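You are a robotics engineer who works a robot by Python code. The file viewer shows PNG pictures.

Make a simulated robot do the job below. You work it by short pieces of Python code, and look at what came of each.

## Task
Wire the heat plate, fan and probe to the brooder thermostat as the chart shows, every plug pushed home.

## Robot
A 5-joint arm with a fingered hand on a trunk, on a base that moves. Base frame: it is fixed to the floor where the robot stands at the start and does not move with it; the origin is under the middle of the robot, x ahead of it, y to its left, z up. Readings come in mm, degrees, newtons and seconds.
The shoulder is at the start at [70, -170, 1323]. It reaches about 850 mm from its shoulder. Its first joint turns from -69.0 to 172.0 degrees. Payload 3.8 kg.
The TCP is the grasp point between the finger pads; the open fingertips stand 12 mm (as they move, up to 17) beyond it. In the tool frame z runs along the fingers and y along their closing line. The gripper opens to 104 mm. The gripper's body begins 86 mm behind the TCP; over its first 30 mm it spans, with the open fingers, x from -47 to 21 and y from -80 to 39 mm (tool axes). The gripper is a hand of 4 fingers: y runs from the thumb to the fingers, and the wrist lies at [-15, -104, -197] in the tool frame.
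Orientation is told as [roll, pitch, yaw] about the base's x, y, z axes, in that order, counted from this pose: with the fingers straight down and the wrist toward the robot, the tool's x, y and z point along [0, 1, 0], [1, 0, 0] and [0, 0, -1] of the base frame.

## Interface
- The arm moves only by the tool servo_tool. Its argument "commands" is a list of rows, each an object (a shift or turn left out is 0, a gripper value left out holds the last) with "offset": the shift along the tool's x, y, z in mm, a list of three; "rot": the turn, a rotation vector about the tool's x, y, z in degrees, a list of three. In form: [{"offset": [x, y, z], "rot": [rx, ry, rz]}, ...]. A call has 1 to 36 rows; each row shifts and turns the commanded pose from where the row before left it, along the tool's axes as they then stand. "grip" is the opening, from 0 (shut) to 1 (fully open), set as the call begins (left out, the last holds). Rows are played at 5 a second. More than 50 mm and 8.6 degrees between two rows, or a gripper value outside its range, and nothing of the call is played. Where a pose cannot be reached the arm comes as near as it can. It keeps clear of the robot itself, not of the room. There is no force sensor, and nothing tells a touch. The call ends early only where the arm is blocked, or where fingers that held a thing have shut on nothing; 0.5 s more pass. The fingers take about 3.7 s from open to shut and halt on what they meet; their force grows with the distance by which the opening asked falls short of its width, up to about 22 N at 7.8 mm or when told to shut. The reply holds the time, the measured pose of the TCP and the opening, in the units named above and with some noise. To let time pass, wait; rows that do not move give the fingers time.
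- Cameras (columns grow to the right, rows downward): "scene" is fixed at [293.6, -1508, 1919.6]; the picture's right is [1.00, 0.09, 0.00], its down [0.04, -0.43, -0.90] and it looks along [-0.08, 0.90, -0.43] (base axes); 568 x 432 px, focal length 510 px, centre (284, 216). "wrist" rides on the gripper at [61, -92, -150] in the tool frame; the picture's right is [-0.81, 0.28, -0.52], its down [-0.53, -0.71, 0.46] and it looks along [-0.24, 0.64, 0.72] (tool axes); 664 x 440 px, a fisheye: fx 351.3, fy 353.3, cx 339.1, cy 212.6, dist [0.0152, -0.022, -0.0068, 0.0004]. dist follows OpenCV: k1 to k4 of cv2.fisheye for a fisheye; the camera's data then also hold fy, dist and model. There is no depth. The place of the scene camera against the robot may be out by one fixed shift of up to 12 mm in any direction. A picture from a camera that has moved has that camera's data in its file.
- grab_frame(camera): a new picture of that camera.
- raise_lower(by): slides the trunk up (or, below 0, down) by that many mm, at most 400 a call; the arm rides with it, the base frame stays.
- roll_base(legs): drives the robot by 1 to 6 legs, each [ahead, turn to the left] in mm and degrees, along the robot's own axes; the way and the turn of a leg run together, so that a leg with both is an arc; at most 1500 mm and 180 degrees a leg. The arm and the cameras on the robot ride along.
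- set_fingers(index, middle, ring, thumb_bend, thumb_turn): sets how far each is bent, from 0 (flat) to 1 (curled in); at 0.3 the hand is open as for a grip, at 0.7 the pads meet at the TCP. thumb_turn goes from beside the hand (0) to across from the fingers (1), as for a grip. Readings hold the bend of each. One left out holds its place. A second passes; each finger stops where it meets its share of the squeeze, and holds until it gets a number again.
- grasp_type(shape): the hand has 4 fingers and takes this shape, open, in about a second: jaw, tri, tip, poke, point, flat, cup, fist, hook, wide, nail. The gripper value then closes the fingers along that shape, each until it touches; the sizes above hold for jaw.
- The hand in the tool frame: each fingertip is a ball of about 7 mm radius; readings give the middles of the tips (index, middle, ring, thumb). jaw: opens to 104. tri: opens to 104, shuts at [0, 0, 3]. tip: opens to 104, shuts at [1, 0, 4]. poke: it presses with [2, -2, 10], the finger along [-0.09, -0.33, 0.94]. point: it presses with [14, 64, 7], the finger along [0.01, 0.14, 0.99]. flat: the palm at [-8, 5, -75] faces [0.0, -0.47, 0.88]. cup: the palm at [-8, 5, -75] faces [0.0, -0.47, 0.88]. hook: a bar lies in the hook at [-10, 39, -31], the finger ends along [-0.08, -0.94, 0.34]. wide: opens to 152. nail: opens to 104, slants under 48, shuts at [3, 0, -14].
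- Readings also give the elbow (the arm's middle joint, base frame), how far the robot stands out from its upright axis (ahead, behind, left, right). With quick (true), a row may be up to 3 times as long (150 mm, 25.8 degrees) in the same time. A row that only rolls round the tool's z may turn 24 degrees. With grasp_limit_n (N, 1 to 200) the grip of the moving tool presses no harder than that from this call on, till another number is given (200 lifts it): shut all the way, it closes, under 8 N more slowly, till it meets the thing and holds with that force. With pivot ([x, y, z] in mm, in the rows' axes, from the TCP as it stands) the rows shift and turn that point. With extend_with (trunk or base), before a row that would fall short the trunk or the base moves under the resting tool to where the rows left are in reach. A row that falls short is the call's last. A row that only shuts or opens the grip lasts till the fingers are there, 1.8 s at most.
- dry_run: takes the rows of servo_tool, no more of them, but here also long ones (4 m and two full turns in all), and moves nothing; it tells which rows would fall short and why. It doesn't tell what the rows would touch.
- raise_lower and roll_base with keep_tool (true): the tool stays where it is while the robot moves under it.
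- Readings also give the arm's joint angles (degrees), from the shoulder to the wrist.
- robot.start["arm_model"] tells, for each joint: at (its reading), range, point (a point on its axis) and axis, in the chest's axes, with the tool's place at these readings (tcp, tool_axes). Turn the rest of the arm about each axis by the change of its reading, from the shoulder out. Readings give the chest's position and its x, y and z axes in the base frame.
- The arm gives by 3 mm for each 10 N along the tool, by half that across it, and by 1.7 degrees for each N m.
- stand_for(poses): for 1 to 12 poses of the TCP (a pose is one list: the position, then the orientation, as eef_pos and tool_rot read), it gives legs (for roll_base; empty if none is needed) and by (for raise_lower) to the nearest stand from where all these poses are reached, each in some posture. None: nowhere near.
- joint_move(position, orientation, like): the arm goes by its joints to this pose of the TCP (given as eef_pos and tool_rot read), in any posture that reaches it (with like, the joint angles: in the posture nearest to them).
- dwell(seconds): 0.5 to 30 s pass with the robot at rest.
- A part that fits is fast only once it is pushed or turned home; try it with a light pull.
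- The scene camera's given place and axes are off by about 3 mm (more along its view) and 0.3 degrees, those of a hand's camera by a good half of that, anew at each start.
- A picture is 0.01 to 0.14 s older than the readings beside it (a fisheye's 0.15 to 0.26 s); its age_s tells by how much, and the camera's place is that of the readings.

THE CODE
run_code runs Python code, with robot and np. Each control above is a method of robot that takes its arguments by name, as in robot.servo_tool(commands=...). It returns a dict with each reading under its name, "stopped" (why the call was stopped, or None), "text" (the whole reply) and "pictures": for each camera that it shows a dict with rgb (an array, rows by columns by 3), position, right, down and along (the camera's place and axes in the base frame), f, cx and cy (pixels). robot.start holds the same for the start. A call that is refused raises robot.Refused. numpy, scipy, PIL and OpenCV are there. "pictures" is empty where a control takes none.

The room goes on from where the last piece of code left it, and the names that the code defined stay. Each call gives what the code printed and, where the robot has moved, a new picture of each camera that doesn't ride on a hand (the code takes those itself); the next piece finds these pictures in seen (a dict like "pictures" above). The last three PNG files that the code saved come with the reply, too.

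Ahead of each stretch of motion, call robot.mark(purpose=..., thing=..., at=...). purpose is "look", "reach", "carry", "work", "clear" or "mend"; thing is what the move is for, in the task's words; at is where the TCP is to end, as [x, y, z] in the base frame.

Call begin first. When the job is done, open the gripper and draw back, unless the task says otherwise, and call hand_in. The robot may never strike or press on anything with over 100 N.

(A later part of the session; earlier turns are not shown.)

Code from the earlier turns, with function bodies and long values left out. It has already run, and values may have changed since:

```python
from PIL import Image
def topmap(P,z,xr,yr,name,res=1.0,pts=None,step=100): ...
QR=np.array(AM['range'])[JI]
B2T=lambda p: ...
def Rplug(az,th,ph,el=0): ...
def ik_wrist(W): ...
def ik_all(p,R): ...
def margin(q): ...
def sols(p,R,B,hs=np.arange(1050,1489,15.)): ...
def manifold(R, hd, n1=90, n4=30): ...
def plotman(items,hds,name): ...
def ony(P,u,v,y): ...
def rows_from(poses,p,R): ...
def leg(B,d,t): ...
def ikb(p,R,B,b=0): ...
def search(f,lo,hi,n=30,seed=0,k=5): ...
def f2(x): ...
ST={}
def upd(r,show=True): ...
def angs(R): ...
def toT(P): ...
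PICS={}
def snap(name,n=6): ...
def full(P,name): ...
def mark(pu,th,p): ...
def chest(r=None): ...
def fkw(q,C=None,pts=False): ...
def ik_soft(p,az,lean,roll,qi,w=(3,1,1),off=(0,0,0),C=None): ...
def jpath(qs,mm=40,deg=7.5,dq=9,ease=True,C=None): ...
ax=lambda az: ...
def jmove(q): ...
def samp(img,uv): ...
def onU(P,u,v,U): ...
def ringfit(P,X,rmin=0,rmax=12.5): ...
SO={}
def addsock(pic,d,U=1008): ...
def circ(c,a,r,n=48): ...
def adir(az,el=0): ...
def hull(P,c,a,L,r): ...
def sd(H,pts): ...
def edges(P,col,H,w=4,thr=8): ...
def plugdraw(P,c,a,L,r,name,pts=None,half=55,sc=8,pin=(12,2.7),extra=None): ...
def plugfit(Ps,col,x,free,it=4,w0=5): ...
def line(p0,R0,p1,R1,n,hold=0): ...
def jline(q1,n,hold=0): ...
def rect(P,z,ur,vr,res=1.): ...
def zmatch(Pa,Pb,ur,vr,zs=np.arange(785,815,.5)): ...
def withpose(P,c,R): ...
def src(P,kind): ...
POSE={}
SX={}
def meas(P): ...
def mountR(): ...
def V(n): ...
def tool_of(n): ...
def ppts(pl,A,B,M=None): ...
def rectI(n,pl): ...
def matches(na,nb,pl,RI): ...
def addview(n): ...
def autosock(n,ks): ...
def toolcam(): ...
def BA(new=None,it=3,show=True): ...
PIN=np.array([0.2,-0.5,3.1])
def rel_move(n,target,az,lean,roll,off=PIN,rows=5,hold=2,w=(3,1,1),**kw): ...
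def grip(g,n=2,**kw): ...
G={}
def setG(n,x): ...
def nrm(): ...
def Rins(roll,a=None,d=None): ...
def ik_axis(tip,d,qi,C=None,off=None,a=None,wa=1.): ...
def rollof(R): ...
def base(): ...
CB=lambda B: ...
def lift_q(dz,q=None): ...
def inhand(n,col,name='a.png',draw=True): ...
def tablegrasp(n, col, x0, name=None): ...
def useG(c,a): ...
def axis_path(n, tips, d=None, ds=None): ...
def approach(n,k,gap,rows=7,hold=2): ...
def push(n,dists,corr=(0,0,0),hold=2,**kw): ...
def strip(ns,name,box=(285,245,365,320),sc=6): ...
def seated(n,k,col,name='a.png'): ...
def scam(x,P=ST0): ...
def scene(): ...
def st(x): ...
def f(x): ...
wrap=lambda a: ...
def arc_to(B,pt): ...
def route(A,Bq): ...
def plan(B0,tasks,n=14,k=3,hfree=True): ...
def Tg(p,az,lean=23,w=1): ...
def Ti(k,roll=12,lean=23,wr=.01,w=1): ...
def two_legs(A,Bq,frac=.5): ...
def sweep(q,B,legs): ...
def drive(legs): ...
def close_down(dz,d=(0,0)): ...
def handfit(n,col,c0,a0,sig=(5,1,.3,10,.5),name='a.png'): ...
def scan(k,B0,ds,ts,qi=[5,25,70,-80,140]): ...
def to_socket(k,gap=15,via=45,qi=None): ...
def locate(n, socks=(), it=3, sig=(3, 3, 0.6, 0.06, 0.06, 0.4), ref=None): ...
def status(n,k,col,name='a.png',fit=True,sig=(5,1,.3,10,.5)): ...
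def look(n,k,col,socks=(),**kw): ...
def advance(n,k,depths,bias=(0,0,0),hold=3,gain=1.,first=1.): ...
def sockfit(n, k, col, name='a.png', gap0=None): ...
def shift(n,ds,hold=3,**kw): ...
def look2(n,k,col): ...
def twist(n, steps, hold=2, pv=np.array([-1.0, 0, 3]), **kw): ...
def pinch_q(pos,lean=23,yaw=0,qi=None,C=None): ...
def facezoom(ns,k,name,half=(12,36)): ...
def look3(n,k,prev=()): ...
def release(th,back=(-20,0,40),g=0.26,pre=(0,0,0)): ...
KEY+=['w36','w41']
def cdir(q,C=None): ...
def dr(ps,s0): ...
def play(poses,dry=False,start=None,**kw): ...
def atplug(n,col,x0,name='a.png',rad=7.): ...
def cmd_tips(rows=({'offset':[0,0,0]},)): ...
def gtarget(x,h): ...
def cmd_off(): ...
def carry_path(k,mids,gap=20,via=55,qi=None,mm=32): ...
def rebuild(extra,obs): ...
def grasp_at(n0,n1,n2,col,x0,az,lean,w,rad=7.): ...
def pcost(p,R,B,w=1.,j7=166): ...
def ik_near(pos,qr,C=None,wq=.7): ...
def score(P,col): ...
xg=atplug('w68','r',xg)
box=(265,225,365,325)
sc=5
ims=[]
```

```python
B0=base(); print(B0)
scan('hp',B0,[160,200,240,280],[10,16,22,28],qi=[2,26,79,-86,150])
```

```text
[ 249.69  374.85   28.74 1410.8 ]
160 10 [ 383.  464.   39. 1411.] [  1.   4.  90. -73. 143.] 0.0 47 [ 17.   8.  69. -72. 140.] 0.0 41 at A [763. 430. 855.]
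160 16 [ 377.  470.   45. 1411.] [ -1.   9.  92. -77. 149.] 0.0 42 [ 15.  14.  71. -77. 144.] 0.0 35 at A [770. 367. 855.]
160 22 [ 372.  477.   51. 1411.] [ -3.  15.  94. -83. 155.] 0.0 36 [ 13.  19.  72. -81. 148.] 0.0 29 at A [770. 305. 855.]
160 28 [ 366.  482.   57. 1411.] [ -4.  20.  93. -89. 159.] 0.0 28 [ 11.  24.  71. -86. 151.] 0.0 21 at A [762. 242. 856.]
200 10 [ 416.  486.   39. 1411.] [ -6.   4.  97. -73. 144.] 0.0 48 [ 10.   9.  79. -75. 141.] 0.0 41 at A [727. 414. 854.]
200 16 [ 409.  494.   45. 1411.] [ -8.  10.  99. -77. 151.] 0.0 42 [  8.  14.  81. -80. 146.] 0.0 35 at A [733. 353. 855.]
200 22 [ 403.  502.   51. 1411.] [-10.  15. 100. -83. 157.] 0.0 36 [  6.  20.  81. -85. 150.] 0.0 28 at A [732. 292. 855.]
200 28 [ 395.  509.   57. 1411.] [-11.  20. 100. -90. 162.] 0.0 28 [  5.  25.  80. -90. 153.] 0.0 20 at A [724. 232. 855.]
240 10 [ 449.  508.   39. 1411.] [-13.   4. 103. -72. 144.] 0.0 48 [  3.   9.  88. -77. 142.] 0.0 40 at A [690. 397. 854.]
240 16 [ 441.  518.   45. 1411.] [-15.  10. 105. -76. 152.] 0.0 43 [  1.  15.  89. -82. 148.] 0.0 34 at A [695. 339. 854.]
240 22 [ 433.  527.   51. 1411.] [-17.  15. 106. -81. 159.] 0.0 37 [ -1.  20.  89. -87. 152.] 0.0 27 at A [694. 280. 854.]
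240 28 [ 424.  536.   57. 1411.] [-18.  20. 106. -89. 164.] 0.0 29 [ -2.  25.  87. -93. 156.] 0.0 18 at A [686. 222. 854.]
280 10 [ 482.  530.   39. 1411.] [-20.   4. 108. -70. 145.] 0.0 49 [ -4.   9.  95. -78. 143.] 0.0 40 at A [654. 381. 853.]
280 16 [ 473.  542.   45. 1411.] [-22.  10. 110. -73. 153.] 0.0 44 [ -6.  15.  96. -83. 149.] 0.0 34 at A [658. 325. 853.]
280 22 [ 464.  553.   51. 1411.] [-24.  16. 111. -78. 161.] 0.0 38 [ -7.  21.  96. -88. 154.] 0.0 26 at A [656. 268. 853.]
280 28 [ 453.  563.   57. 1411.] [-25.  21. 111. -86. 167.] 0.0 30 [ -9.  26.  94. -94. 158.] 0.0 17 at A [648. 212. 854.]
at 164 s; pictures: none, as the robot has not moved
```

```python
LEG=(235,27); B1=leg(B0,*LEG); C1=CB(leg(B1,-5,0))
qa,e=ik_axis(SX['hp']-62*nrm()+[0,-20,28],adir(-1),[-10,22,95,-88,158],C1); print(qa,e,QR)
q1=ik_near(fkw(ST['q'])[0]+fkw(ST['q'])[1]@PIN+[0,0,9],ST['q']); q2=ik_near(fkw(ST['q'])[0]+fkw(ST['q'])[1]@PIN+[2,3,24],q1); print(q1,q2)
pe=fkw(qa)[0]+fkw(qa)[1]@PIN; p2=fkw(q2)[0]+fkw(q2)[1]@PIN; qs=[q2]
for f in (.25,.5,.75):
    pos=p2+(pe-p2)*f; pos[2]=p2[2]+(pe[2]-p2[2])*min(1,f*2.5); qs.append(ik_near(pos,q2+(qa-q2)*f))
Q,ps=jpath(qs+[qa],deg=8,dq=9,mm=30); ps=[fkw(q1),fkw(q2)]+ps
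for q,(p,R) in zip([q1,q2]+list(Q),ps): print(q.round(),(p+R@G['tip']).round(),angs(R).round())
sweep(qa,B0,[LEG]); play(ps,dry=True); print(cmd_off())
```

```text
[-14.45  22.58 108.02 -98.5  162.39] 3.410605131648481e-13 [[ -66.   170. ]
 [ -23.   147. ]
 [   2.   144. ]
 [-113.   115. ]
 [-172.   170.3]]
[-46.84  40.98  93.16  -5.97  75.88] [-48.68  44.07  95.88  -6.08  78.15]
[-47.  41.  93.  -6.  76.] [610. 176. 817.] [90. 21. -0.]
[-49.  44.  96.  -6.  78.] [611. 178. 833.] [92. 22.  0.]
[-49.  45.  98. -10.  82.] [618. 183. 839.] [89. 23.  2.]
[-49.  46. 102. -17.  90.] [629. 190. 849.] [82. 24.  5.]
[-48.  46. 105. -24.  97.] [638. 193. 856.] [75. 24.  7.]
[-48.  46. 108. -31. 104.] [645. 193. 862.] [67. 24. 10.]
[-47.  46. 110. -37. 110.] [653. 193. 867.] [60. 24. 11.]
[-45.  44. 112. -44. 115.] [662. 197. 874.] [53. 25. 13.]
[-43.  42. 114. -50. 120.] [671. 201. 879.] [45. 25. 14.]
[-41.  40. 115. -56. 124.] [679. 200. 881.] [38. 26. 15.]
[-39.  38. 115. -62. 129.] [686. 195. 880.] [30. 25. 16.]
[-36.  36. 115. -67. 133.] [692. 193. 879.] [22. 25. 18.]
[-33.  33. 115. -72. 137.] [699. 194. 879.] [15. 25. 19.]
[-30.  31. 115. -77. 141.] [706. 197. 880.] [ 7. 25. 21.]
[-27.  29. 114. -82. 146.] [713. 199. 882.] [-0. 25. 22.]
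[-23.  27. 113. -87. 150.] [718. 199. 882.] [-8. 24. 23.]
[-20.  25. 111. -92. 155.] [723. 198. 881.] [-16.  23.  24.]
[-16.  23. 109. -96. 160.] [727. 198. 880.] [-24.  22.  24.]
[-14.  23. 108. -99. 162.] [729. 198. 880.] [-28.  21.  24.]
hand sweep [[795.0, 332.0, 878.0], [861.0, 461.0, 878.0], [905.0, 599.0, 878.0]] end [ 422.1  531.4   55.7 1410.8]
19 every row is in reach
fingertips at the last pose, as now bent (base frame): [[599.0, 424.0, 868.0], [570.0, 421.0, 915.0], [553.0, 425.0, 917.0], [602.0, 443.0, 877.0]]
[ 7.93 -1.76 -9.37]
at 164 s; pictures: scene
```

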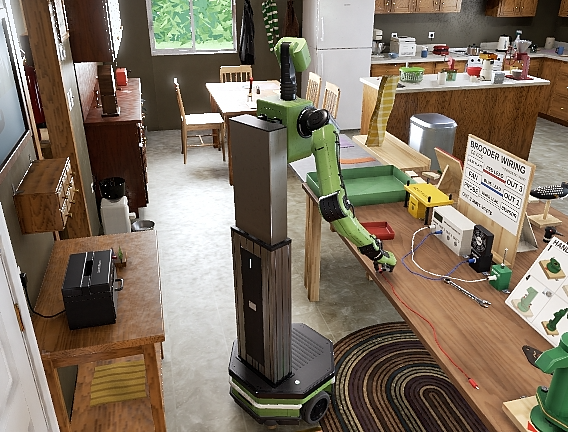

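```python
LEG=(205,27); B1=leg(B0,*LEG); C1=CB(leg(B1,-5,0))
qa,e=ik_axis(SX['hp']-52*nrm()+[0,-10,32],adir(-1),[-10,22,95,-88,158],C1); print(qa,e)
pe=fkw(qa)[0]+fkw(qa)[1]@PIN; qs=[q2]
for f in (.25,.5,.75):
    pos=p2+(pe-p2)*f; pos[2]=p2[2]+(pe[2]-p2[2])*min(1,f*2.5); qs.append(ik_near(pos,q2+(qa-q2)*f))
Q,ps=jpath(qs+[qa],deg=8,dq=9,mm=30); ps=[fkw(q1),fkw(q2)]+ps
off=cmd_off(); ps=[(p-off*min(1,(i+1)/6),R) for i,(p,R) in enumerate(ps)]
sweep(qa,B0,[LEG]); print([(p+R@G['tip']).round().tolist() for p,R in ps])
mark('carry','red lead plug to the heat plate socket',SX['hp']-27*nrm())
r=play(ps+[ps[-1]]*2)
P=snap('w69'); full(P,'b.png'); locate('w69',()); status('w69','hp','r'); print(cmd_off())
```

```text
[ -6.88  22.18 101.75 -99.09 159.53] 3.8169467586612877e-14
hand sweep [[827.0, 346.0, 882.0], [881.0, 474.0, 882.0], [915.0, 609.0, 882.0]] end [ 400.1  511.4   55.7 1410.8]
[[609.0, 176.0, 819.0], [609.0, 179.0, 836.0], [614.0, 184.0, 844.0], [626.0, 192.0, 856.0], [637.0, 197.0, 866.0], [647.0, 198.0, 874.0], [659.0, 197.0, 880.0], [670.0, 202.0, 886.0], [681.0, 206.0, 892.0], [692.0, 207.0, 895.0], [701.0, 204.0, 895.0], [710.0, 203.0, 895.0], [719.0, 204.0, 894.0], [728.0, 207.0, 895.0], [738.0, 210.0, 896.0], [746.0, 211.0, 896.0], [753.0, 211.0, 895.0], [760.0, 211.0, 894.0], [764.0, 212.0, 894.0]]
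tilt used -0.9
21 would fall short: row 5, 7, 11, 16, 18 (row 5: the arm can't take that pose from this posture; short by 13.0 mm and 8.0 degrees; no clear posture reaches the last pose from here; with extend_with the robot looks for a place from which the rows are in reach)
fingertips at the last pose, as now bent (base frame): [[626.0, 449.0, 882.0], [598.0, 445.0, 929.0], [580.0, 449.0, 932.0], [629.0, 468.0, 891.0]]
w69 tool [612.76 143.66 813.24] [89.29 20.83 -0.14] vs readings [-0.07 -0.02  0.16] [-0.05  0.04  0.03] nT/F 309 25 rms 0.28 sd [0.1  0.15 0.14] sock []
w69 shift/yaw/pitch [-0.02 -0.04 -0.01  0.13  0.02  0.07] res 0.14 tip [27.37 -3.03 15.98] yaw -0.2 lean 20.8
tip - socket [-385.53 -444.17  -38.1 ] axis az/el 89.5 0.0
[ 7.93 -1.76 -9.37]
at 164 s; pictures: scene, b.png, a.png
```

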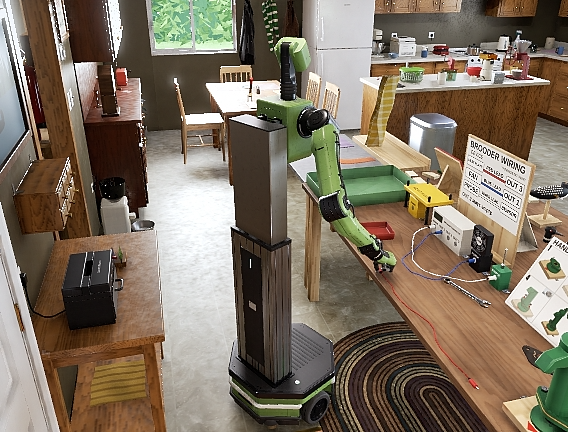

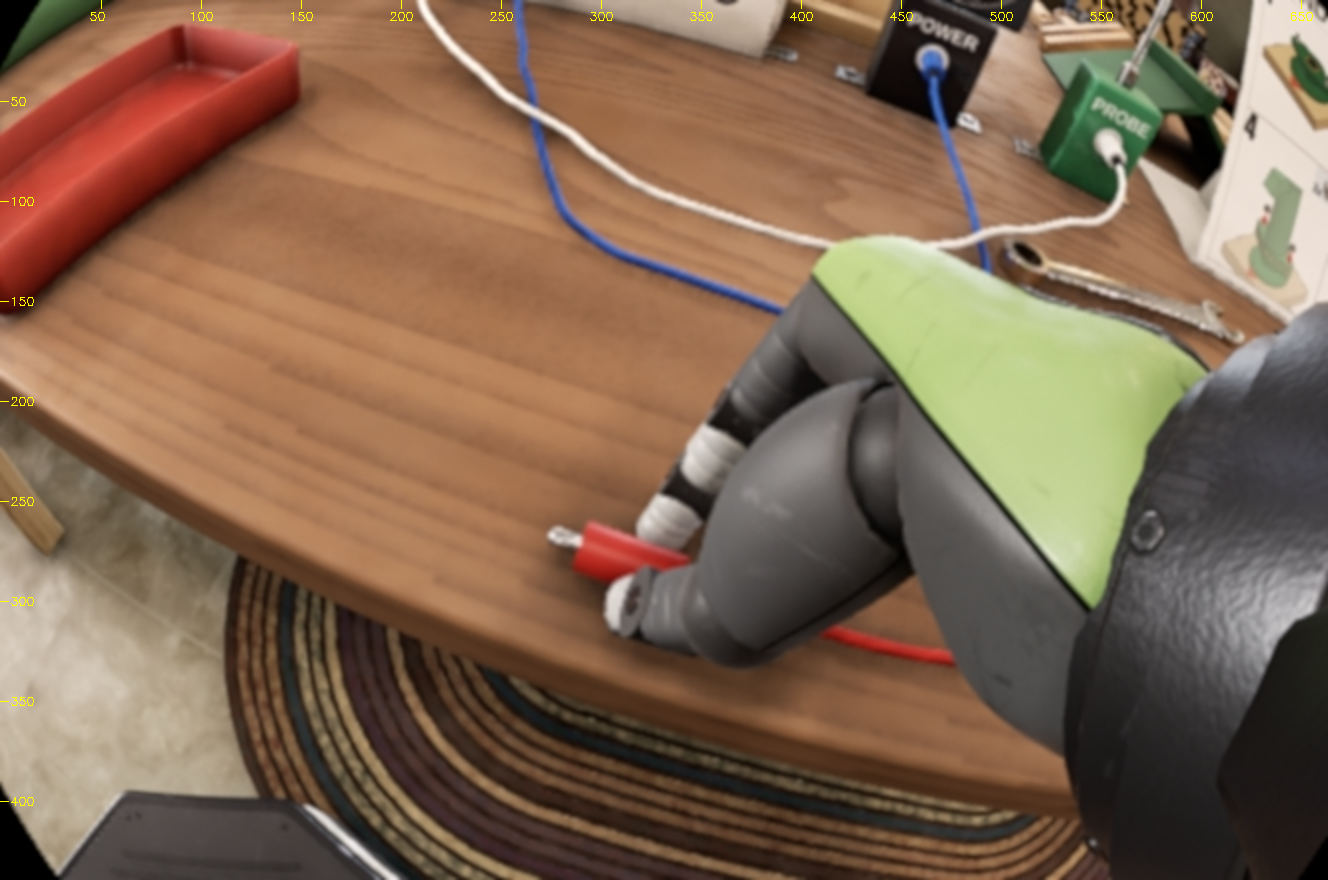

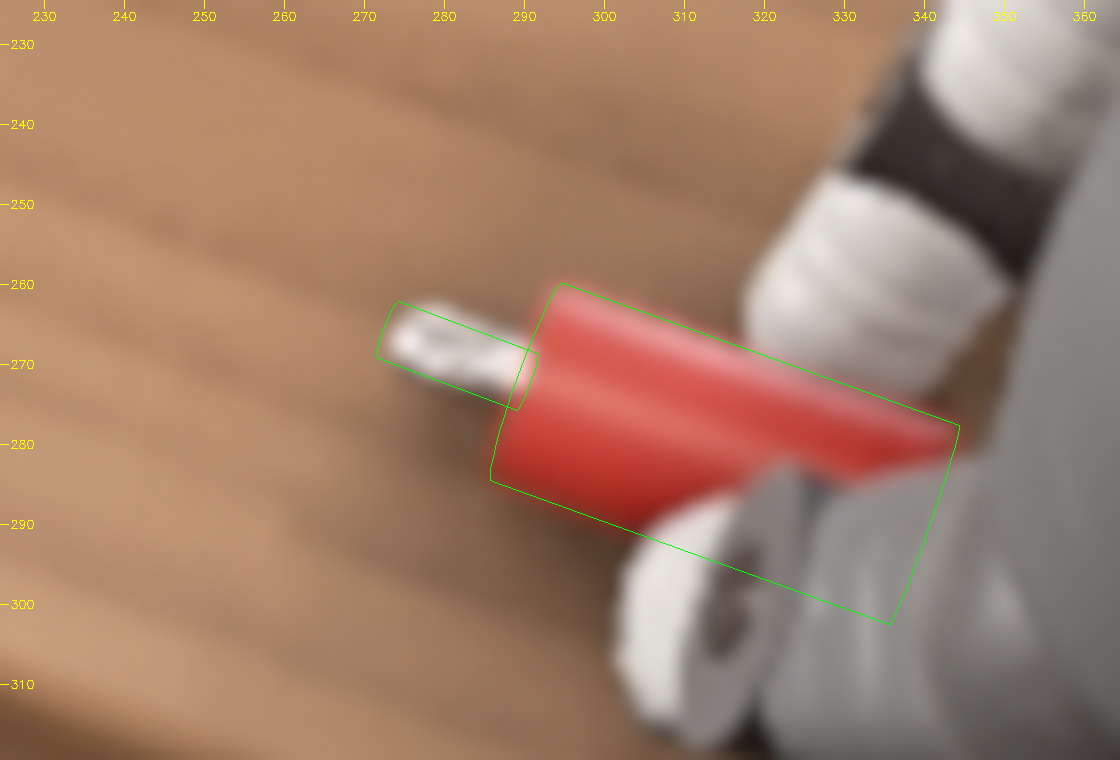

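```python
Q,ps=jpath(qs+[qa],deg=8,dq=9,mm=30); ps=[fkw(q1),fkw(q2)]+ps
r=play(ps+[ps[-1]]*2)
if r:
    P=snap('w69'); full(P,'b.png'); locate('w69',()); status('w69','hp','r'); print(cmd_off())
```

```text
t 169.3 stop None | p [749.42 220.28 877.6 ] az/lean/roll [-28.2  21.   24. ] 
  q [ -6.   22.   99.1 -97.1 159.2] B [ 232.97  364.41   28.77 1410.  ] w 5.7 tips [[1.1, 9.3, 3.7], [-7.6, -2.6, -59.1], [-25.8, -4.8, -65.5], [0.3, -13.1, 3.3]] [0.67, 1.0, 1.0, 0.66, 1.0]
  err [ 7.8  -0.12 -9.94] [0.22 0.1  0.08]
Traceback (most recent call last):
  File "code120", line 4, in <module>
    P=snap('w69'); full(P,'b.png'); locate('w69',()); status('w69','hp','r'); print(cmd_off())
                                    ~~~~~~^^^^^^^^^^
  File "code55", line 20, in locate
    r=least_squares(f,np.zeros(6),diff_step=None); POSE[n]=un(r.x)
  File "code55", line 17, in f
    c,Rr=un(x); d=db@Rr.T; X=c+d*(((Xa-c)*nr).sum(1)/(d*nr).sum(1))[:,None]-Xa; r1=np.einsum('nij,nj->ni',W,np.where(isT[:,None],X[:,:2],X[:,1:])); r1=r1/(1+(r1**2).sum(1,keepdims=True)/4)**.25
                  ~~^~~~~
ValueError: matmul: Input operand 1 has a mismatch in its core dimension 0, with gufunc signature (n?,k),(k,m?)->(n?,m?) (size 3 is different from 0)
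at 169 s; pictures: scene, b.png
```

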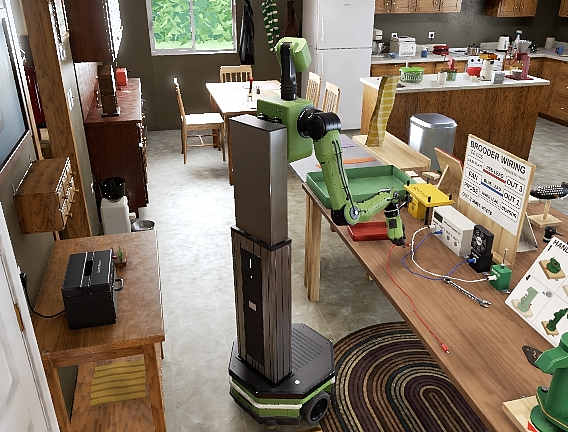

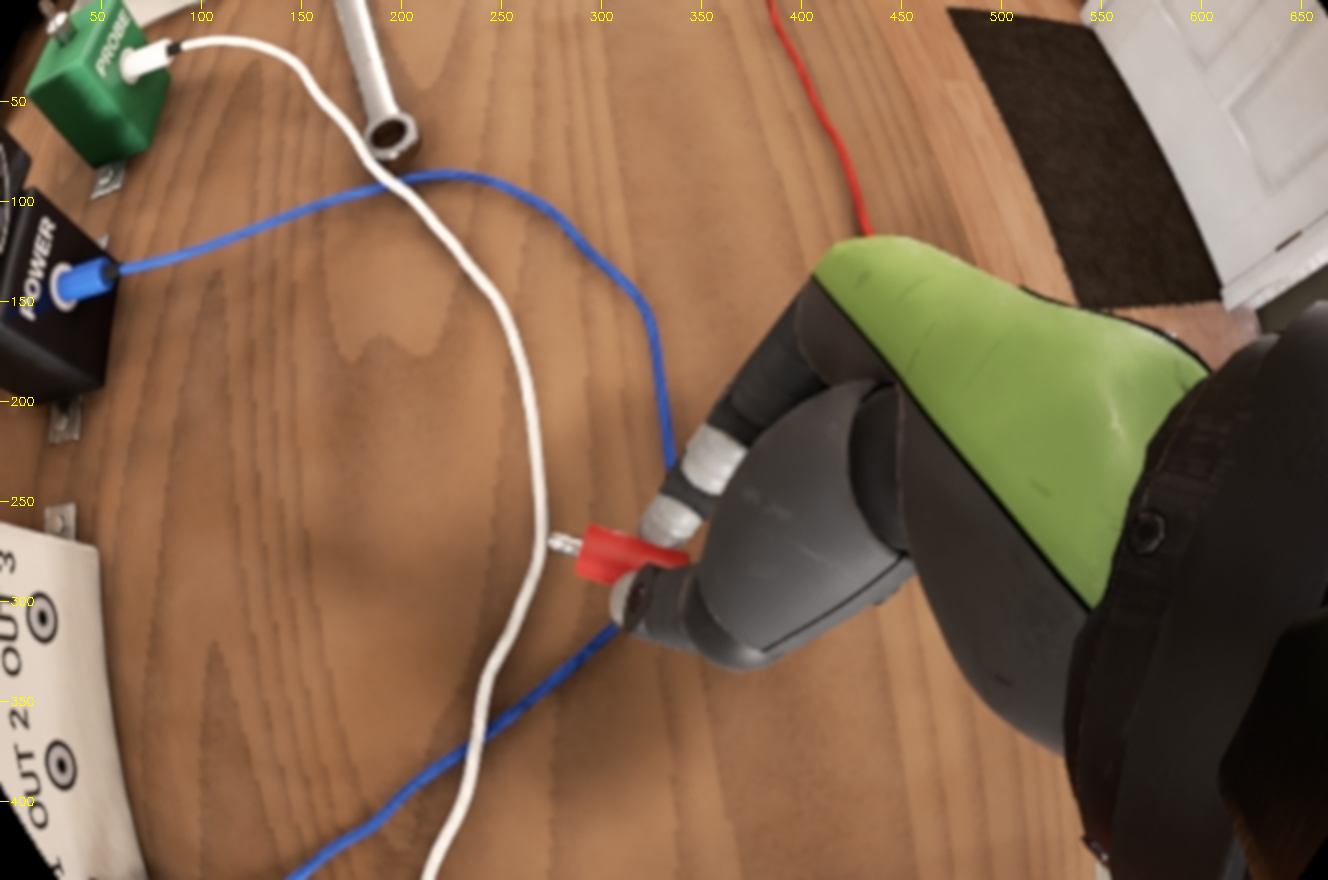

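```python
POSE.pop('w69',None)
B0=base(); LEG=(200,27); sweep(ST['q'],B0,[LEG]); B1=leg(B0,*LEG); p,R=fkw(ST['q'],CB(B1)); t=p+R@G['tip']-SX['hp']; print(t, cmd_off())
assert t[0]<-35
drive([LEG]); upd(robot.dwell(seconds=.5),False)
P=snap('w70'); full(P,'b.png')
try:
    locate('w70',('hp',),it=5,sig=(1,1,.6,.06,.06,.1)); status('w70','hp','r')
except Exception as e: print('ERR',e)
print(cmd_off(), ST['q'])
```

```text
hand sweep [[832.0, 346.0, 873.0], [885.0, 474.0, 873.0], [917.0, 608.0, 873.0]] end [ 396.3  508.2   55.8 1410. ]
[-47.24  -6.63  22.72] [-0.55 -0.59  0.15]
None base [ 393.43  506.37   56.71 1409.6 ] tilt [-1.05  0.59]
w70 tool [893.83 623.78 869.24] [-0.08 21.56 23.55] vs readings [ 0.66  0.87 -0.71] [-0.04  0.06 -0.03] nT/F 200 6 rms 0.25 sd [0.1  0.11 0.16] sock [ 0.64 -0.09  0.31]
w70 shift/yaw/pitch [ 0.52  0.09 -0.03 -2.33  0.    0.22] res 0.17 tip [27.85 -4.17 16.15] yaw -2.7 lean 20.8
tip - socket [-69.98  10.34  20.39] axis az/el 2.1 1.7
[ 14.96 -17.91   8.49] [ -7.4  21.5  98.5 -94.6 159.9]
at 172 s; pictures: scene, b.png, a.png
```

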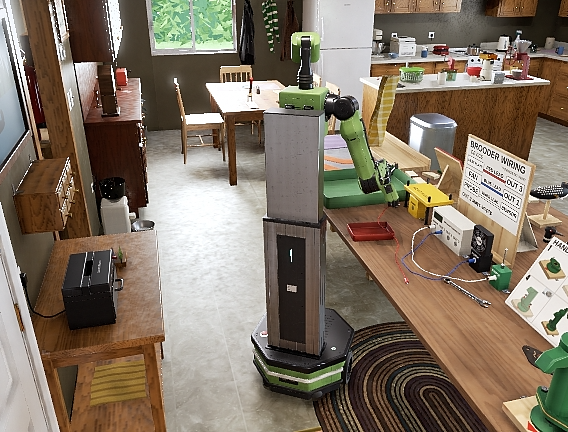

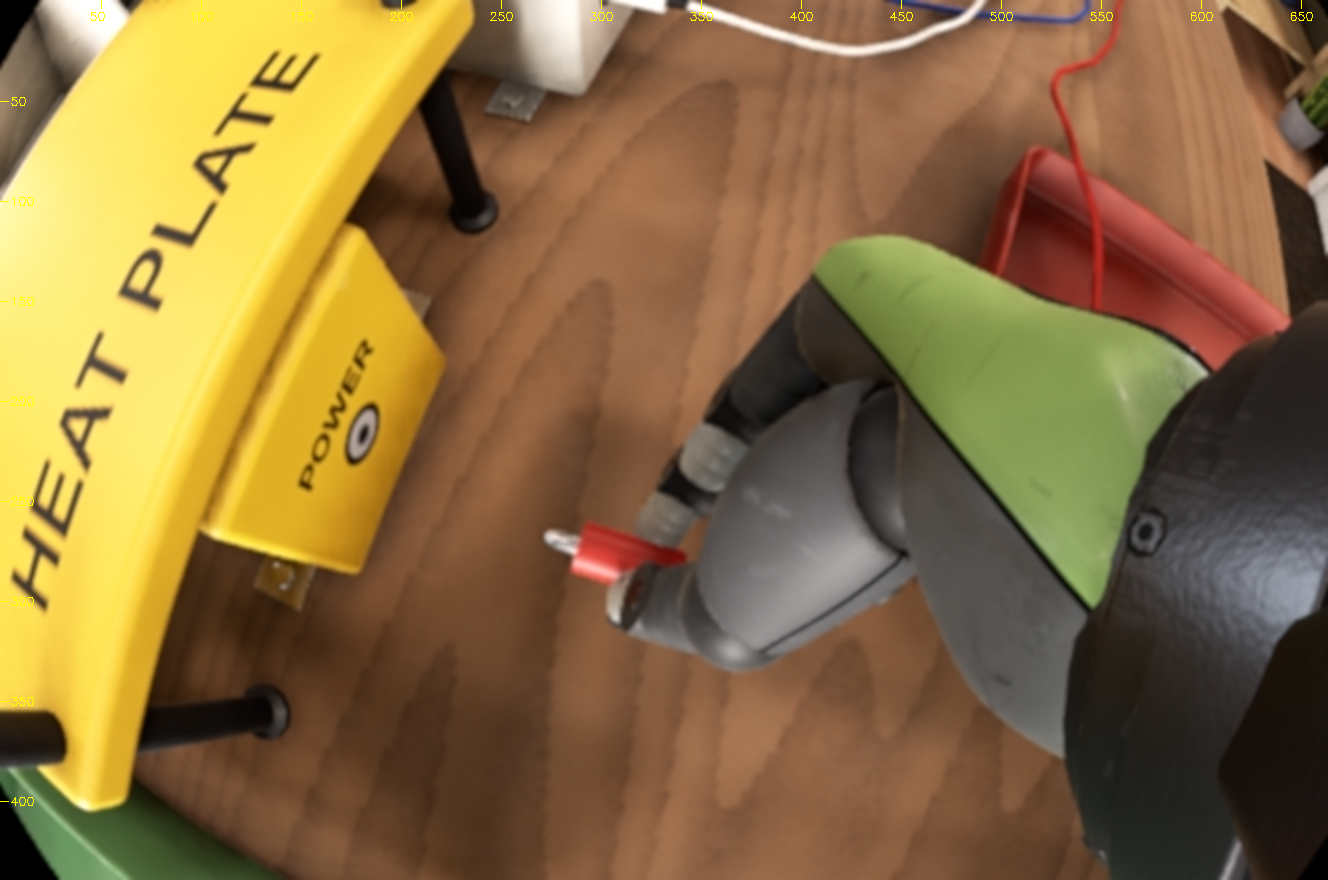

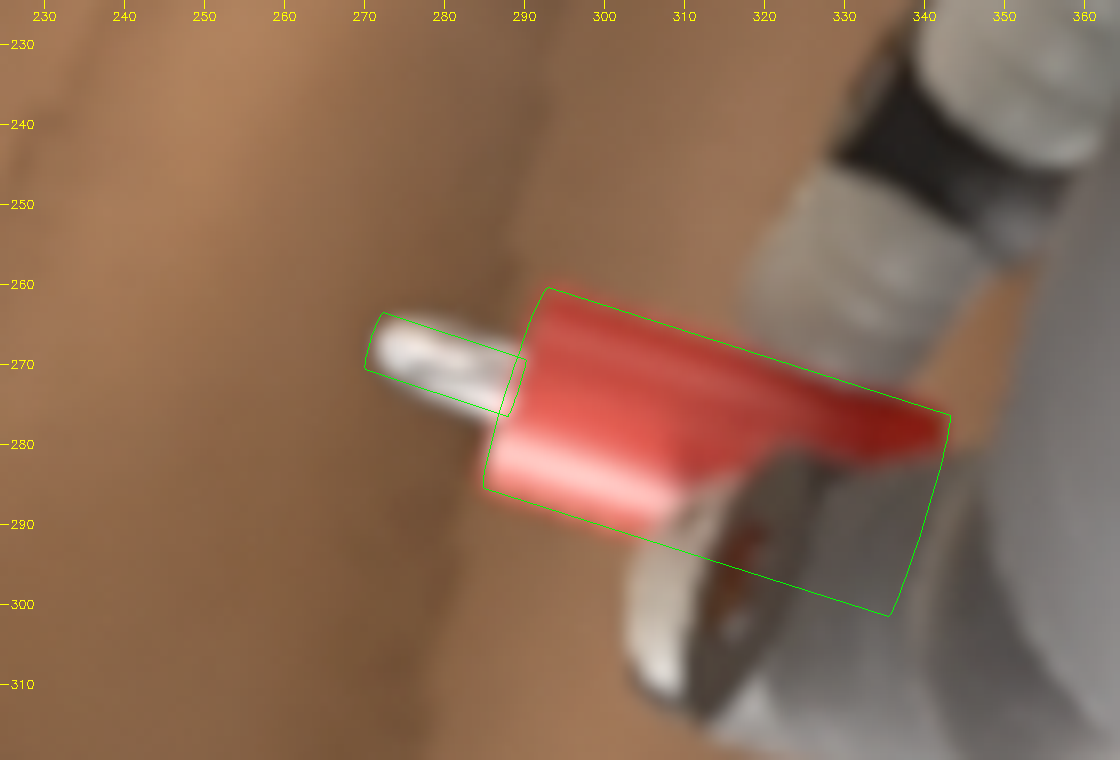

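```python
S=scene(); topmap(S,805,(550,1020),(-300,750),'c.png',1,step=50)
r=robot.grab_frame(camera='wrist'); print(r['text'][:700])
ps=to_socket('hp',gap=26,via=48); play(ps,dry=True)
# plate's front top edge
Pv=V('w70')
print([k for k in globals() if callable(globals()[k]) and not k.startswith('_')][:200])
```

```text
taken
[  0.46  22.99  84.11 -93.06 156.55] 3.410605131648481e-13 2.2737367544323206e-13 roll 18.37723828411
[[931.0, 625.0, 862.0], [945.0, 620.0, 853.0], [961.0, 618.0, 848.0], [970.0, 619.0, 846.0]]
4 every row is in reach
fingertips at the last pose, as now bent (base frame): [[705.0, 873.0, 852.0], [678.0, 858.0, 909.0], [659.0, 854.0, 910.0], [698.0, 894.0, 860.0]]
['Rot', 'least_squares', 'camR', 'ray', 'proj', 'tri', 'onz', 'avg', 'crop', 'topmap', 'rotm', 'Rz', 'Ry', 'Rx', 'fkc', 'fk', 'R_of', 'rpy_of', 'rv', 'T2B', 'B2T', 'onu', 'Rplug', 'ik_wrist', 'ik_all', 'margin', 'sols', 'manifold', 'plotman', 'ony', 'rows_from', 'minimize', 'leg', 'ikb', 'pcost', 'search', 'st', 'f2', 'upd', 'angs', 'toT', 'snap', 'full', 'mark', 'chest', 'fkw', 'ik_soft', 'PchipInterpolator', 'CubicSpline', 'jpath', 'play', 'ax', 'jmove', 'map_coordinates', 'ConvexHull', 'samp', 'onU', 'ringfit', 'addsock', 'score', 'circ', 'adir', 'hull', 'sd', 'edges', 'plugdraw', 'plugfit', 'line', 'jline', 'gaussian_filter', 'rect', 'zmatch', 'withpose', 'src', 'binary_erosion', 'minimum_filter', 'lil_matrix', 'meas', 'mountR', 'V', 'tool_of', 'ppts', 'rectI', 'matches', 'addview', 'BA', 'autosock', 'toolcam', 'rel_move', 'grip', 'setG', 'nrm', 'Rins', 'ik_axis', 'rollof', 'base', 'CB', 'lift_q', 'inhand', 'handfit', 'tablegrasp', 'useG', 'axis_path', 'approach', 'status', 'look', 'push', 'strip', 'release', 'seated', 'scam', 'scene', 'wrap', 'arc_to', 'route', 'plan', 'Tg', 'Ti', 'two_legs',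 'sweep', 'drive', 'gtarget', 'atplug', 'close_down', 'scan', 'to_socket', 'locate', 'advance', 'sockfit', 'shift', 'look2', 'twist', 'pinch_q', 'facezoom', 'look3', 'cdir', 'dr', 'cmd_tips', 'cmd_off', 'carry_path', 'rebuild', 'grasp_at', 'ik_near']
at 172 s; pictures: scene, c.png
```

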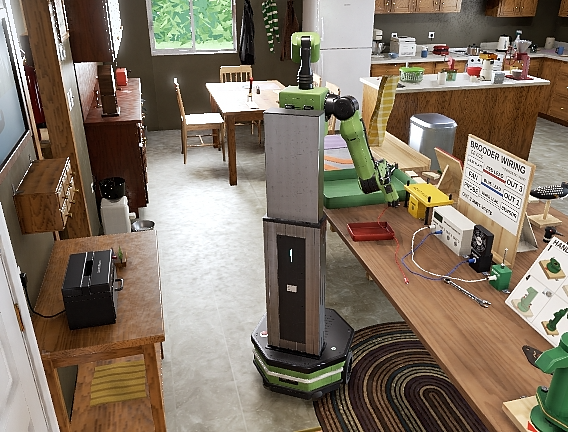

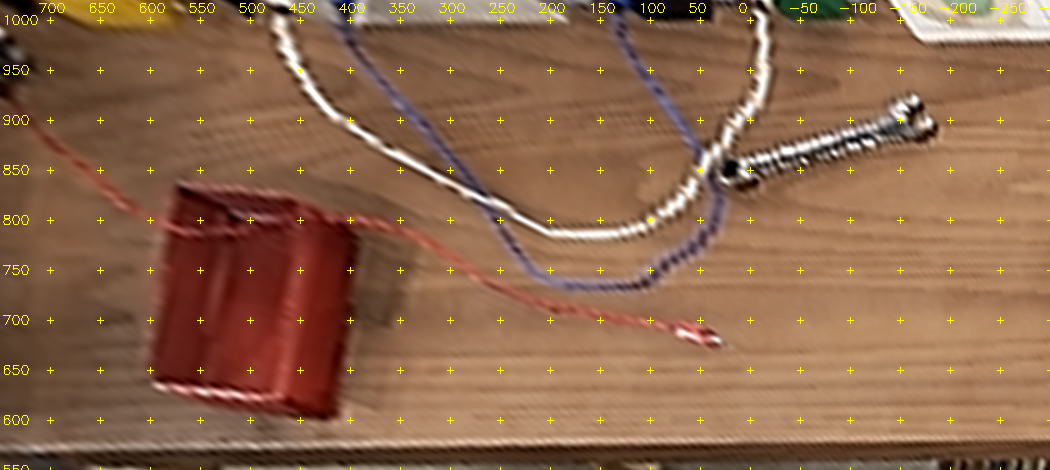

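```python
play(ps+[ps[-1]]*3)
P=look('w71','hp','r',['hp']); full(P,'b.png'); print(cmd_off(), B2T(ST['r']['chest axes'][2])[:2]*57.3)
```

```text
t 173.9 stop None | p [941.75 615.01 849.7 ] az/lean/roll [-2.3 20.  18.3] 
  q [  0.9  23.1  83.7 -93.  156.3] B [ 370.99  524.23   56.7  1410.8 ] w 6.7 tips [[1.1, 9.1, 4.7], [-7.6, -2.6, -59.1], [-25.8, -4.8, -65.5], [0.7, -13.3, 3.6]] [0.68, 1.0, 1.0, 0.66, 1.0]
  err [ 3.99  0.48 -0.52] [-0.06 -0.06  0.09]
w71 tool [945.   628.11 853.02] [-2.22 19.85 18.15] vs readings [ 3.9  12.48  2.95] [-0.15  0.14  0.07] nT/F 40 0 rms 0.32 sd [0.16 0.16 0.35] sock [-0.41  0.49 -0.14]
w71 shift/yaw/pitch [ 0.45  0.29 -0.03 -2.76 -0.    0.15] res 0.11 tip [27.78 -4.19 16.12] yaw -3.1 lean 20.8
tip - socket [-18.86  13.52   2.75] axis az/el 1.1 0.0
[ 11.86 -18.8    7.45] [-1.02  0.66]
at 174 s; pictures: scene, a.png, b.png
```

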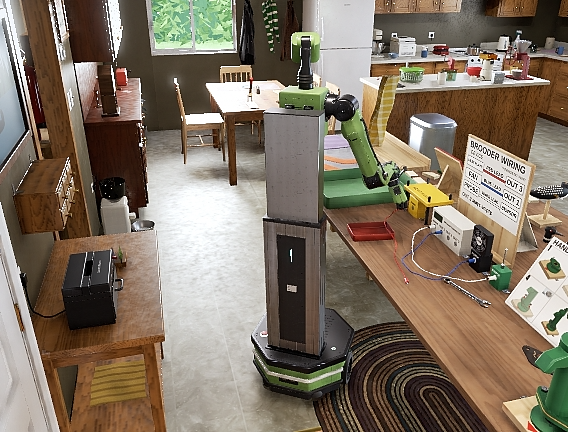

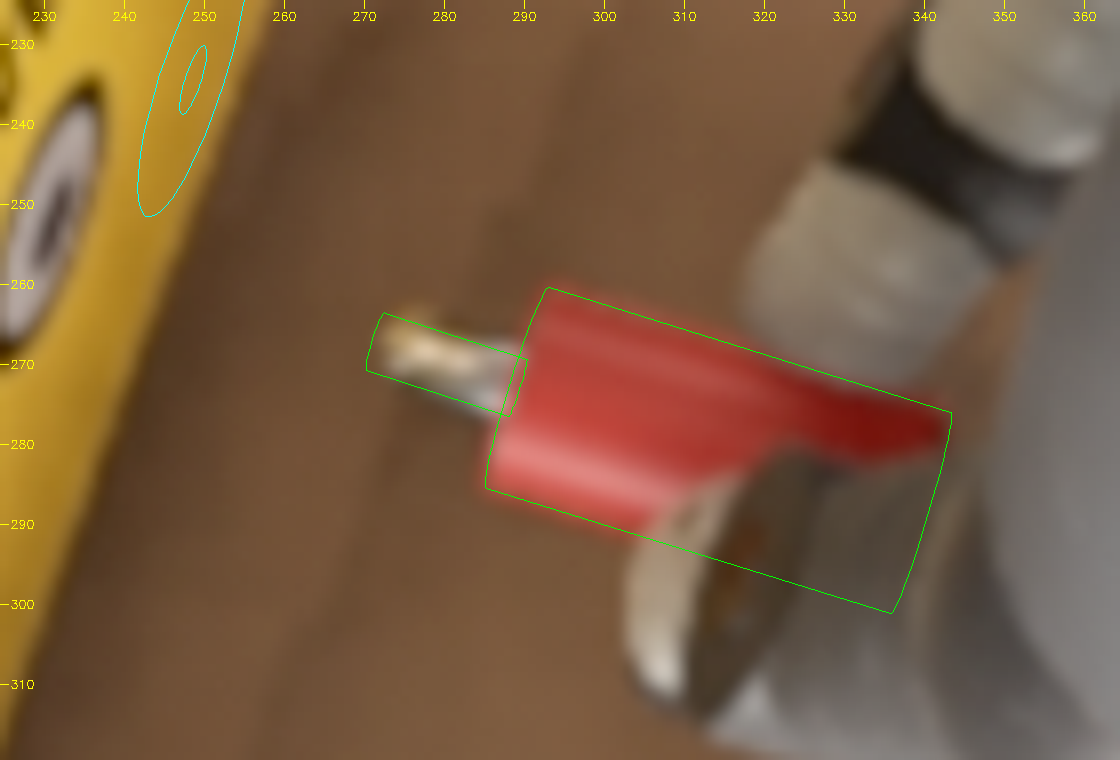

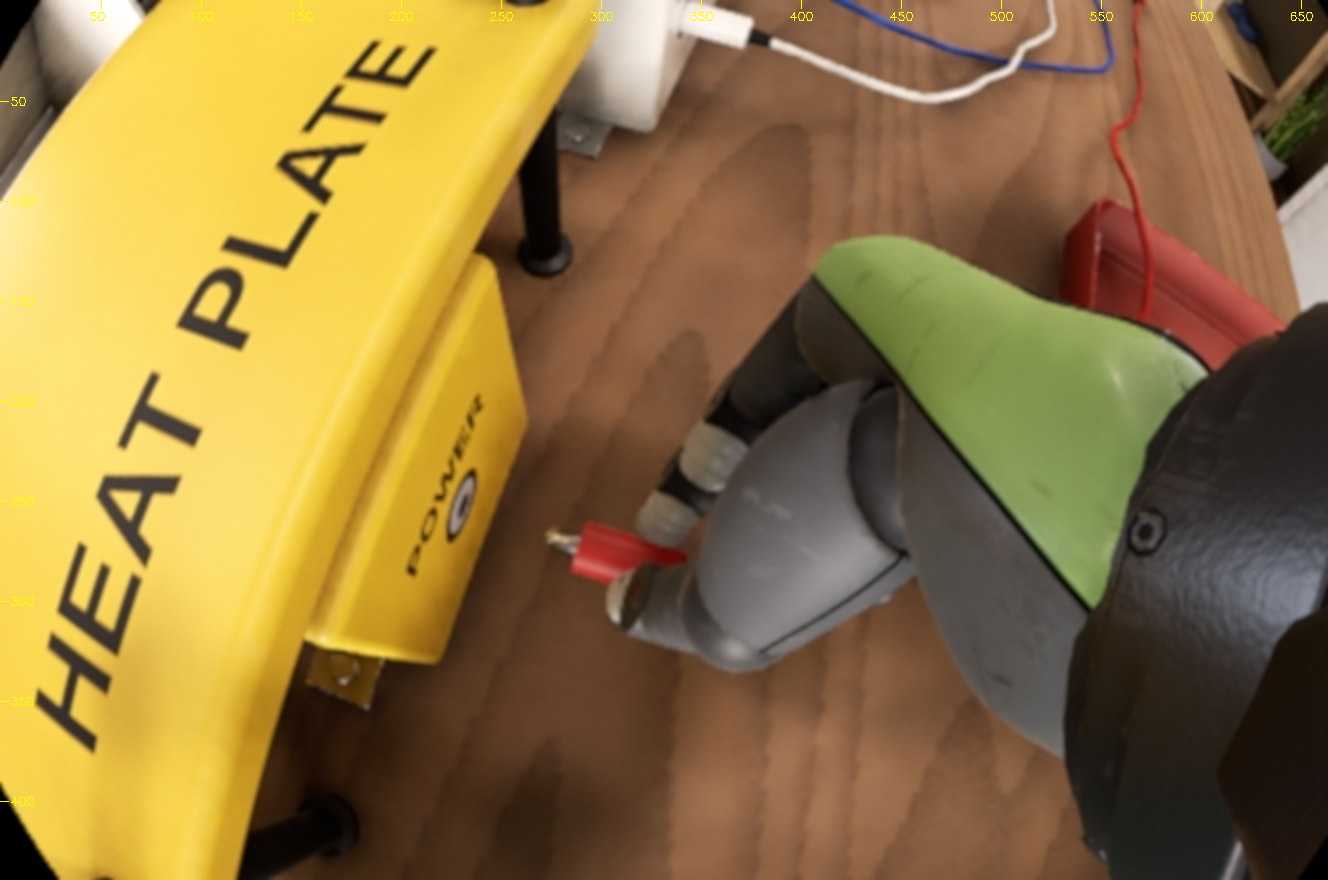

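```python
addview('w71'); print('before',SX['hp'],SO['hp'].keys(),KEY)
for n,uv in (('w70',(181.3,217)),('w71',(231,252))):
    X=onU(V(n),*uv,SX['hp'][0]); SO['hp'][n]=ringfit(V(n),X,rmax=10.5); print(n,X,SO['hp'][n])
G_keep=dict(G)
rebuild(['w70','w71'],{})
POSE['w68']=PICS['w68']['pose']; locate('w68',(),it=4,sig=(.8,.8,.6,.06,.06,.1)); tablegrasp('w68','r',xg); status('w71','hp','r')
```

```text
before [995.66 619.13 846.14] dict_keys(['w2', 'w3', 'w3b', 'w3c', 'w20']) ['w2', 'w3c', 'w4', 'w5', 'w7', 'w8', 'w9', 'w19', 'w20', 'w21', 'w25', 'w36', 'w41', 'w42', 'w47', 'w48', 'w54', 'w57', 'w58', 'w64']
w70 [995.66 619.55 846.48] [181.06 216.59]
w71 [995.66 620.45 849.89] [230.73 252.34]
matches 3663 rms 0.26 sock rms 0.25 map [ 801.06  998.65   -7.61   58.7   -91.84 -148.75   -0.12    0.      0.07] sd [0.51 0.23 0.51 0.21 0.21 0.46 0.02 0.02 0.03]
{'sens': [997.9, 399.8, 846.0], 'o1': [998.3, 339.8, 846.1], 'o2': [998.8, 279.9, 846.1], 'o3': [999.2, 220.0, 846.1], 'hp': [996.1, 619.5, 845.8], 'probe': [1001.5, -64.9, 846.0], 'fan': [1000.3, 75.1, 846.2]}
  w64 tool [946.39 -80.56 898.34] [-6.74 15.32 15.42] vs readings [-0.16  0.39 -0.07] [ 0.02  0.03 -0.01] nT/nF 117 0
  w70 tool [893.64 623.86 869.56] [-0.02 21.61 23.56] vs readings [ 0.46  0.95 -0.4 ] [-0.04  0.01  0.  ] nT/nF 227 10
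  w71 tool [940.6  615.17 849.71] [-2.39 19.91 18.26] vs readings [-0.49 -0.46 -0.36] [-0.05  0.09 -0.11] nT/nF 149 8
w68 tool [612.83 143.64 813.31] [89.31 20.84 -0.13] vs readings [-0.   -0.04  0.22] [-0.05  0.05  0.04] nT/F 343 25 rms 0.26 sd [0.09 0.14 0.14] sock []
w68 shift/yaw/pitch [ 0.02  0.04 -0.   -0.11  0.    0.05] res 0.14 tip [27.32 -3.07 16.  ] yaw -0.4 lean 20.8
w71 shift/yaw/pitch [ 0.45  0.29 -0.03 -2.76 -0.    0.15] res 0.11 tip [27.72 -4.21 16.12] yaw -3.1 lean 20.8
tip - socket [-23.76   0.17  -0.22] axis az/el 0.9 0.1
at 174 s; pictures: a.png
```

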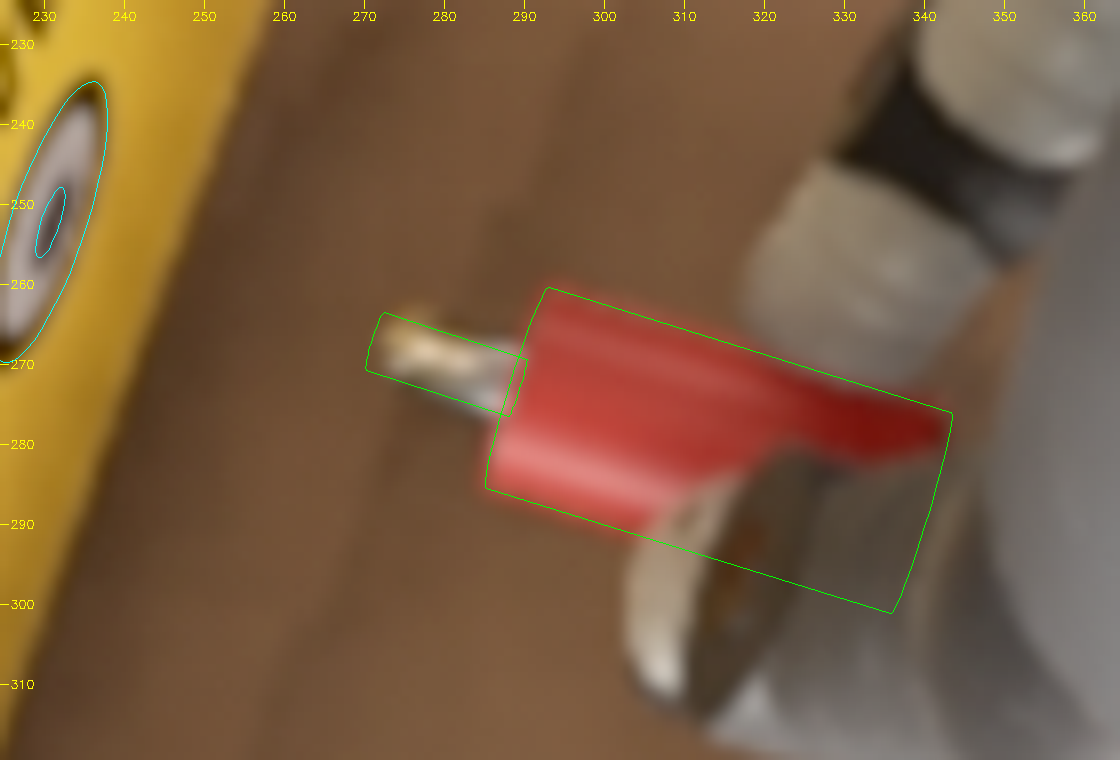

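```python
advance('w71','hp',[-18,-12,-7.5,-4.5],first=.5,hold=4)
P=look('w72','hp','r',['hp']); print(cmd_off(), B2T(ST['r']['chest axes'][2])[:2]*57.3); full(P,'b.png')
```

```text
q end [  3.77  23.97  79.34 -92.04 154.75] roll 17.3
t 175.6 stop None | p [963.24 613.69 848.5 ] az/lean/roll [-2.2 20.  17.3] 
  q [  3.9  24.   78.7 -91.7 154.5] B [ 371.37  524.1    56.7  1409.7 ] w 6.7 tips [[1.1, 9.1, 4.7], [-7.6, -2.6, -59.1], [-25.8, -4.8, -65.5], [0.7, -13.3, 3.6]] [0.68, 1.0, 1.0, 0.66, 1.0]
  err [ 3.27 -2.09 -2.8 ] [0.01 0.05 0.11]
w72 tool [963.14 612.01 848.83] [-2.76 19.76 17.54] vs readings [ 1.44 -2.01  0.48] [ 0.34  0.17 -0.51] nT/F 161 0 rms 0.65 sd [0.09 0.13 0.21] sock [-1.64 -1.55 -0.07]
w72 shift/yaw/pitch [ 0.52  0.15 -0.03 -2.17  0.    0.2 ] res 0.14 tip [27.79 -4.04 16.15] yaw -2.5 lean 20.8
tip - socket [-1.14 -3.39 -1.3 ] axis az/el -0.0 -0.3
[ 10.71 -17.07  10.24] [-1.02  0.67]
at 176 s; pictures: scene, a.png, b.png
```

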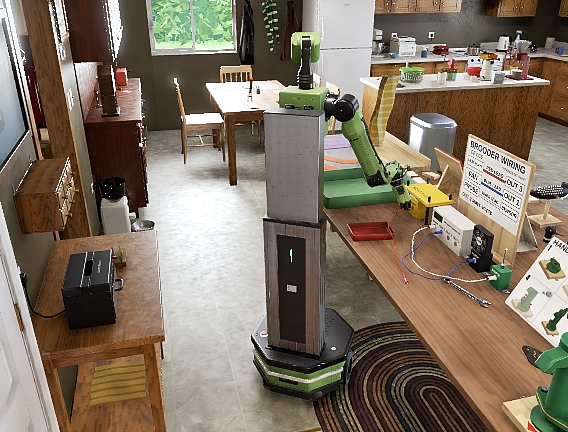

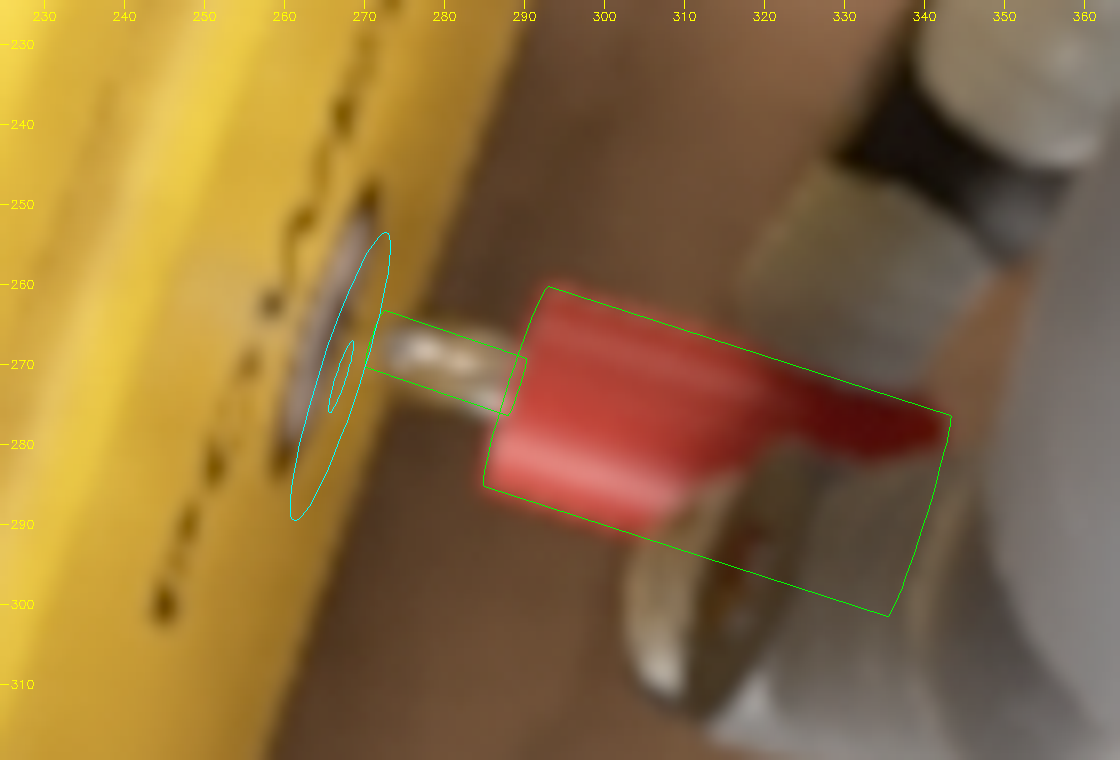

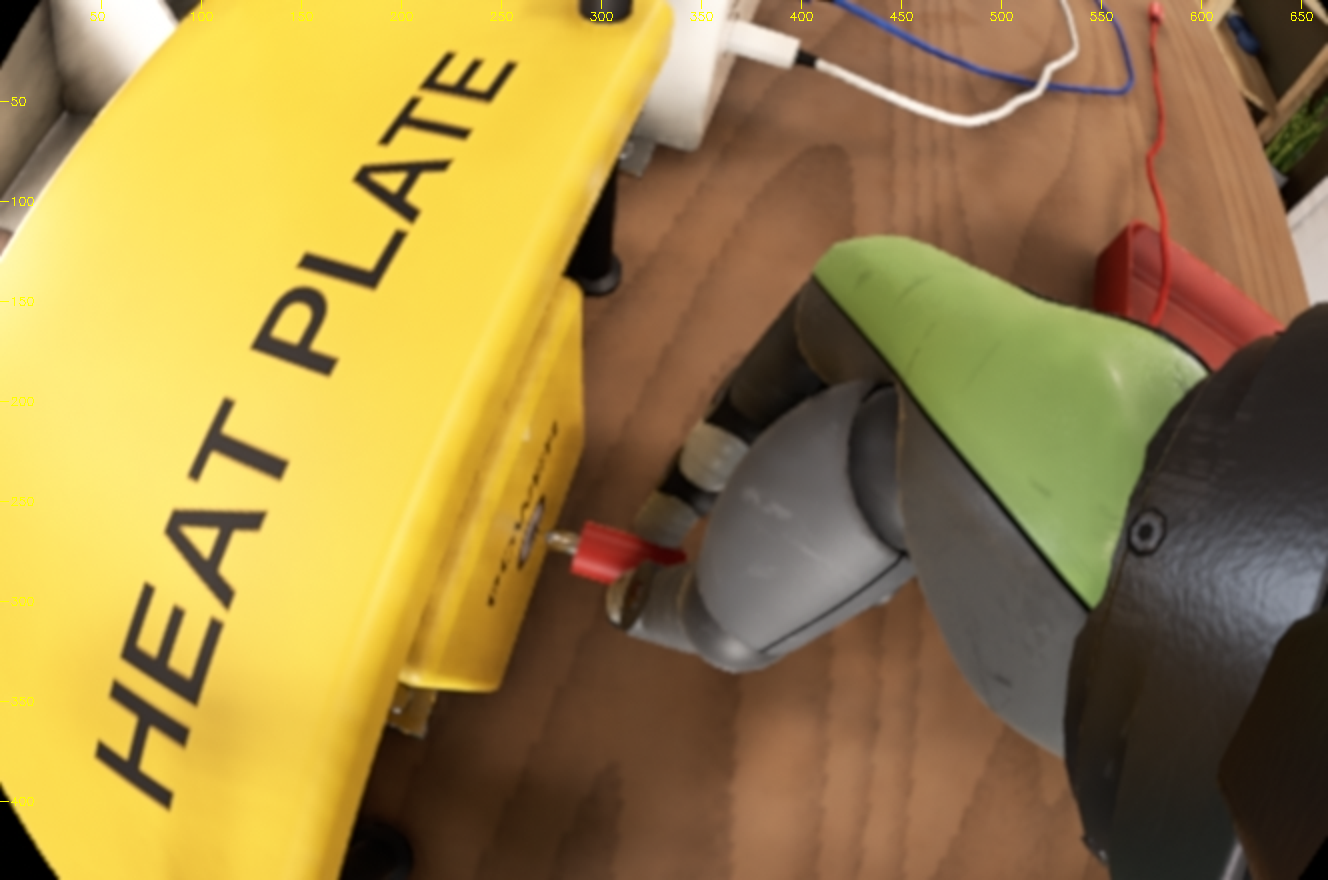

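```python
addview('w72'); locate('w72',(),it=5,sig=(1,1,.6,.06,.06,.1)); status('w72','hp','r')
print(meas(PICS['w72'])[0]-meas(PICS['w71'])[0], tool_of('w72')[0]-tool_of('w71')[0])
```

```text
w72 tool [961.27 614.38 848.49] [-2.26 19.95 17.24] vs readings [-0.43  0.36  0.15] [ 0.02  0.   -0.07] nT/F 169 0 rms 0.24 sd [0.12 0.24 0.22] sock []
w72 shift/yaw/pitch [ 0.52  0.15 -0.03 -2.17  0.    0.2 ] res 0.14 tip [27.79 -4.04 16.15] yaw -2.5 lean 20.8
tip - socket [-3.04 -0.79 -1.56] axis az/el 0.4 -0.1
[20.61 -1.61 -1.73] [20.67 -0.79 -1.22]
at 176 s; pictures: a.png
```

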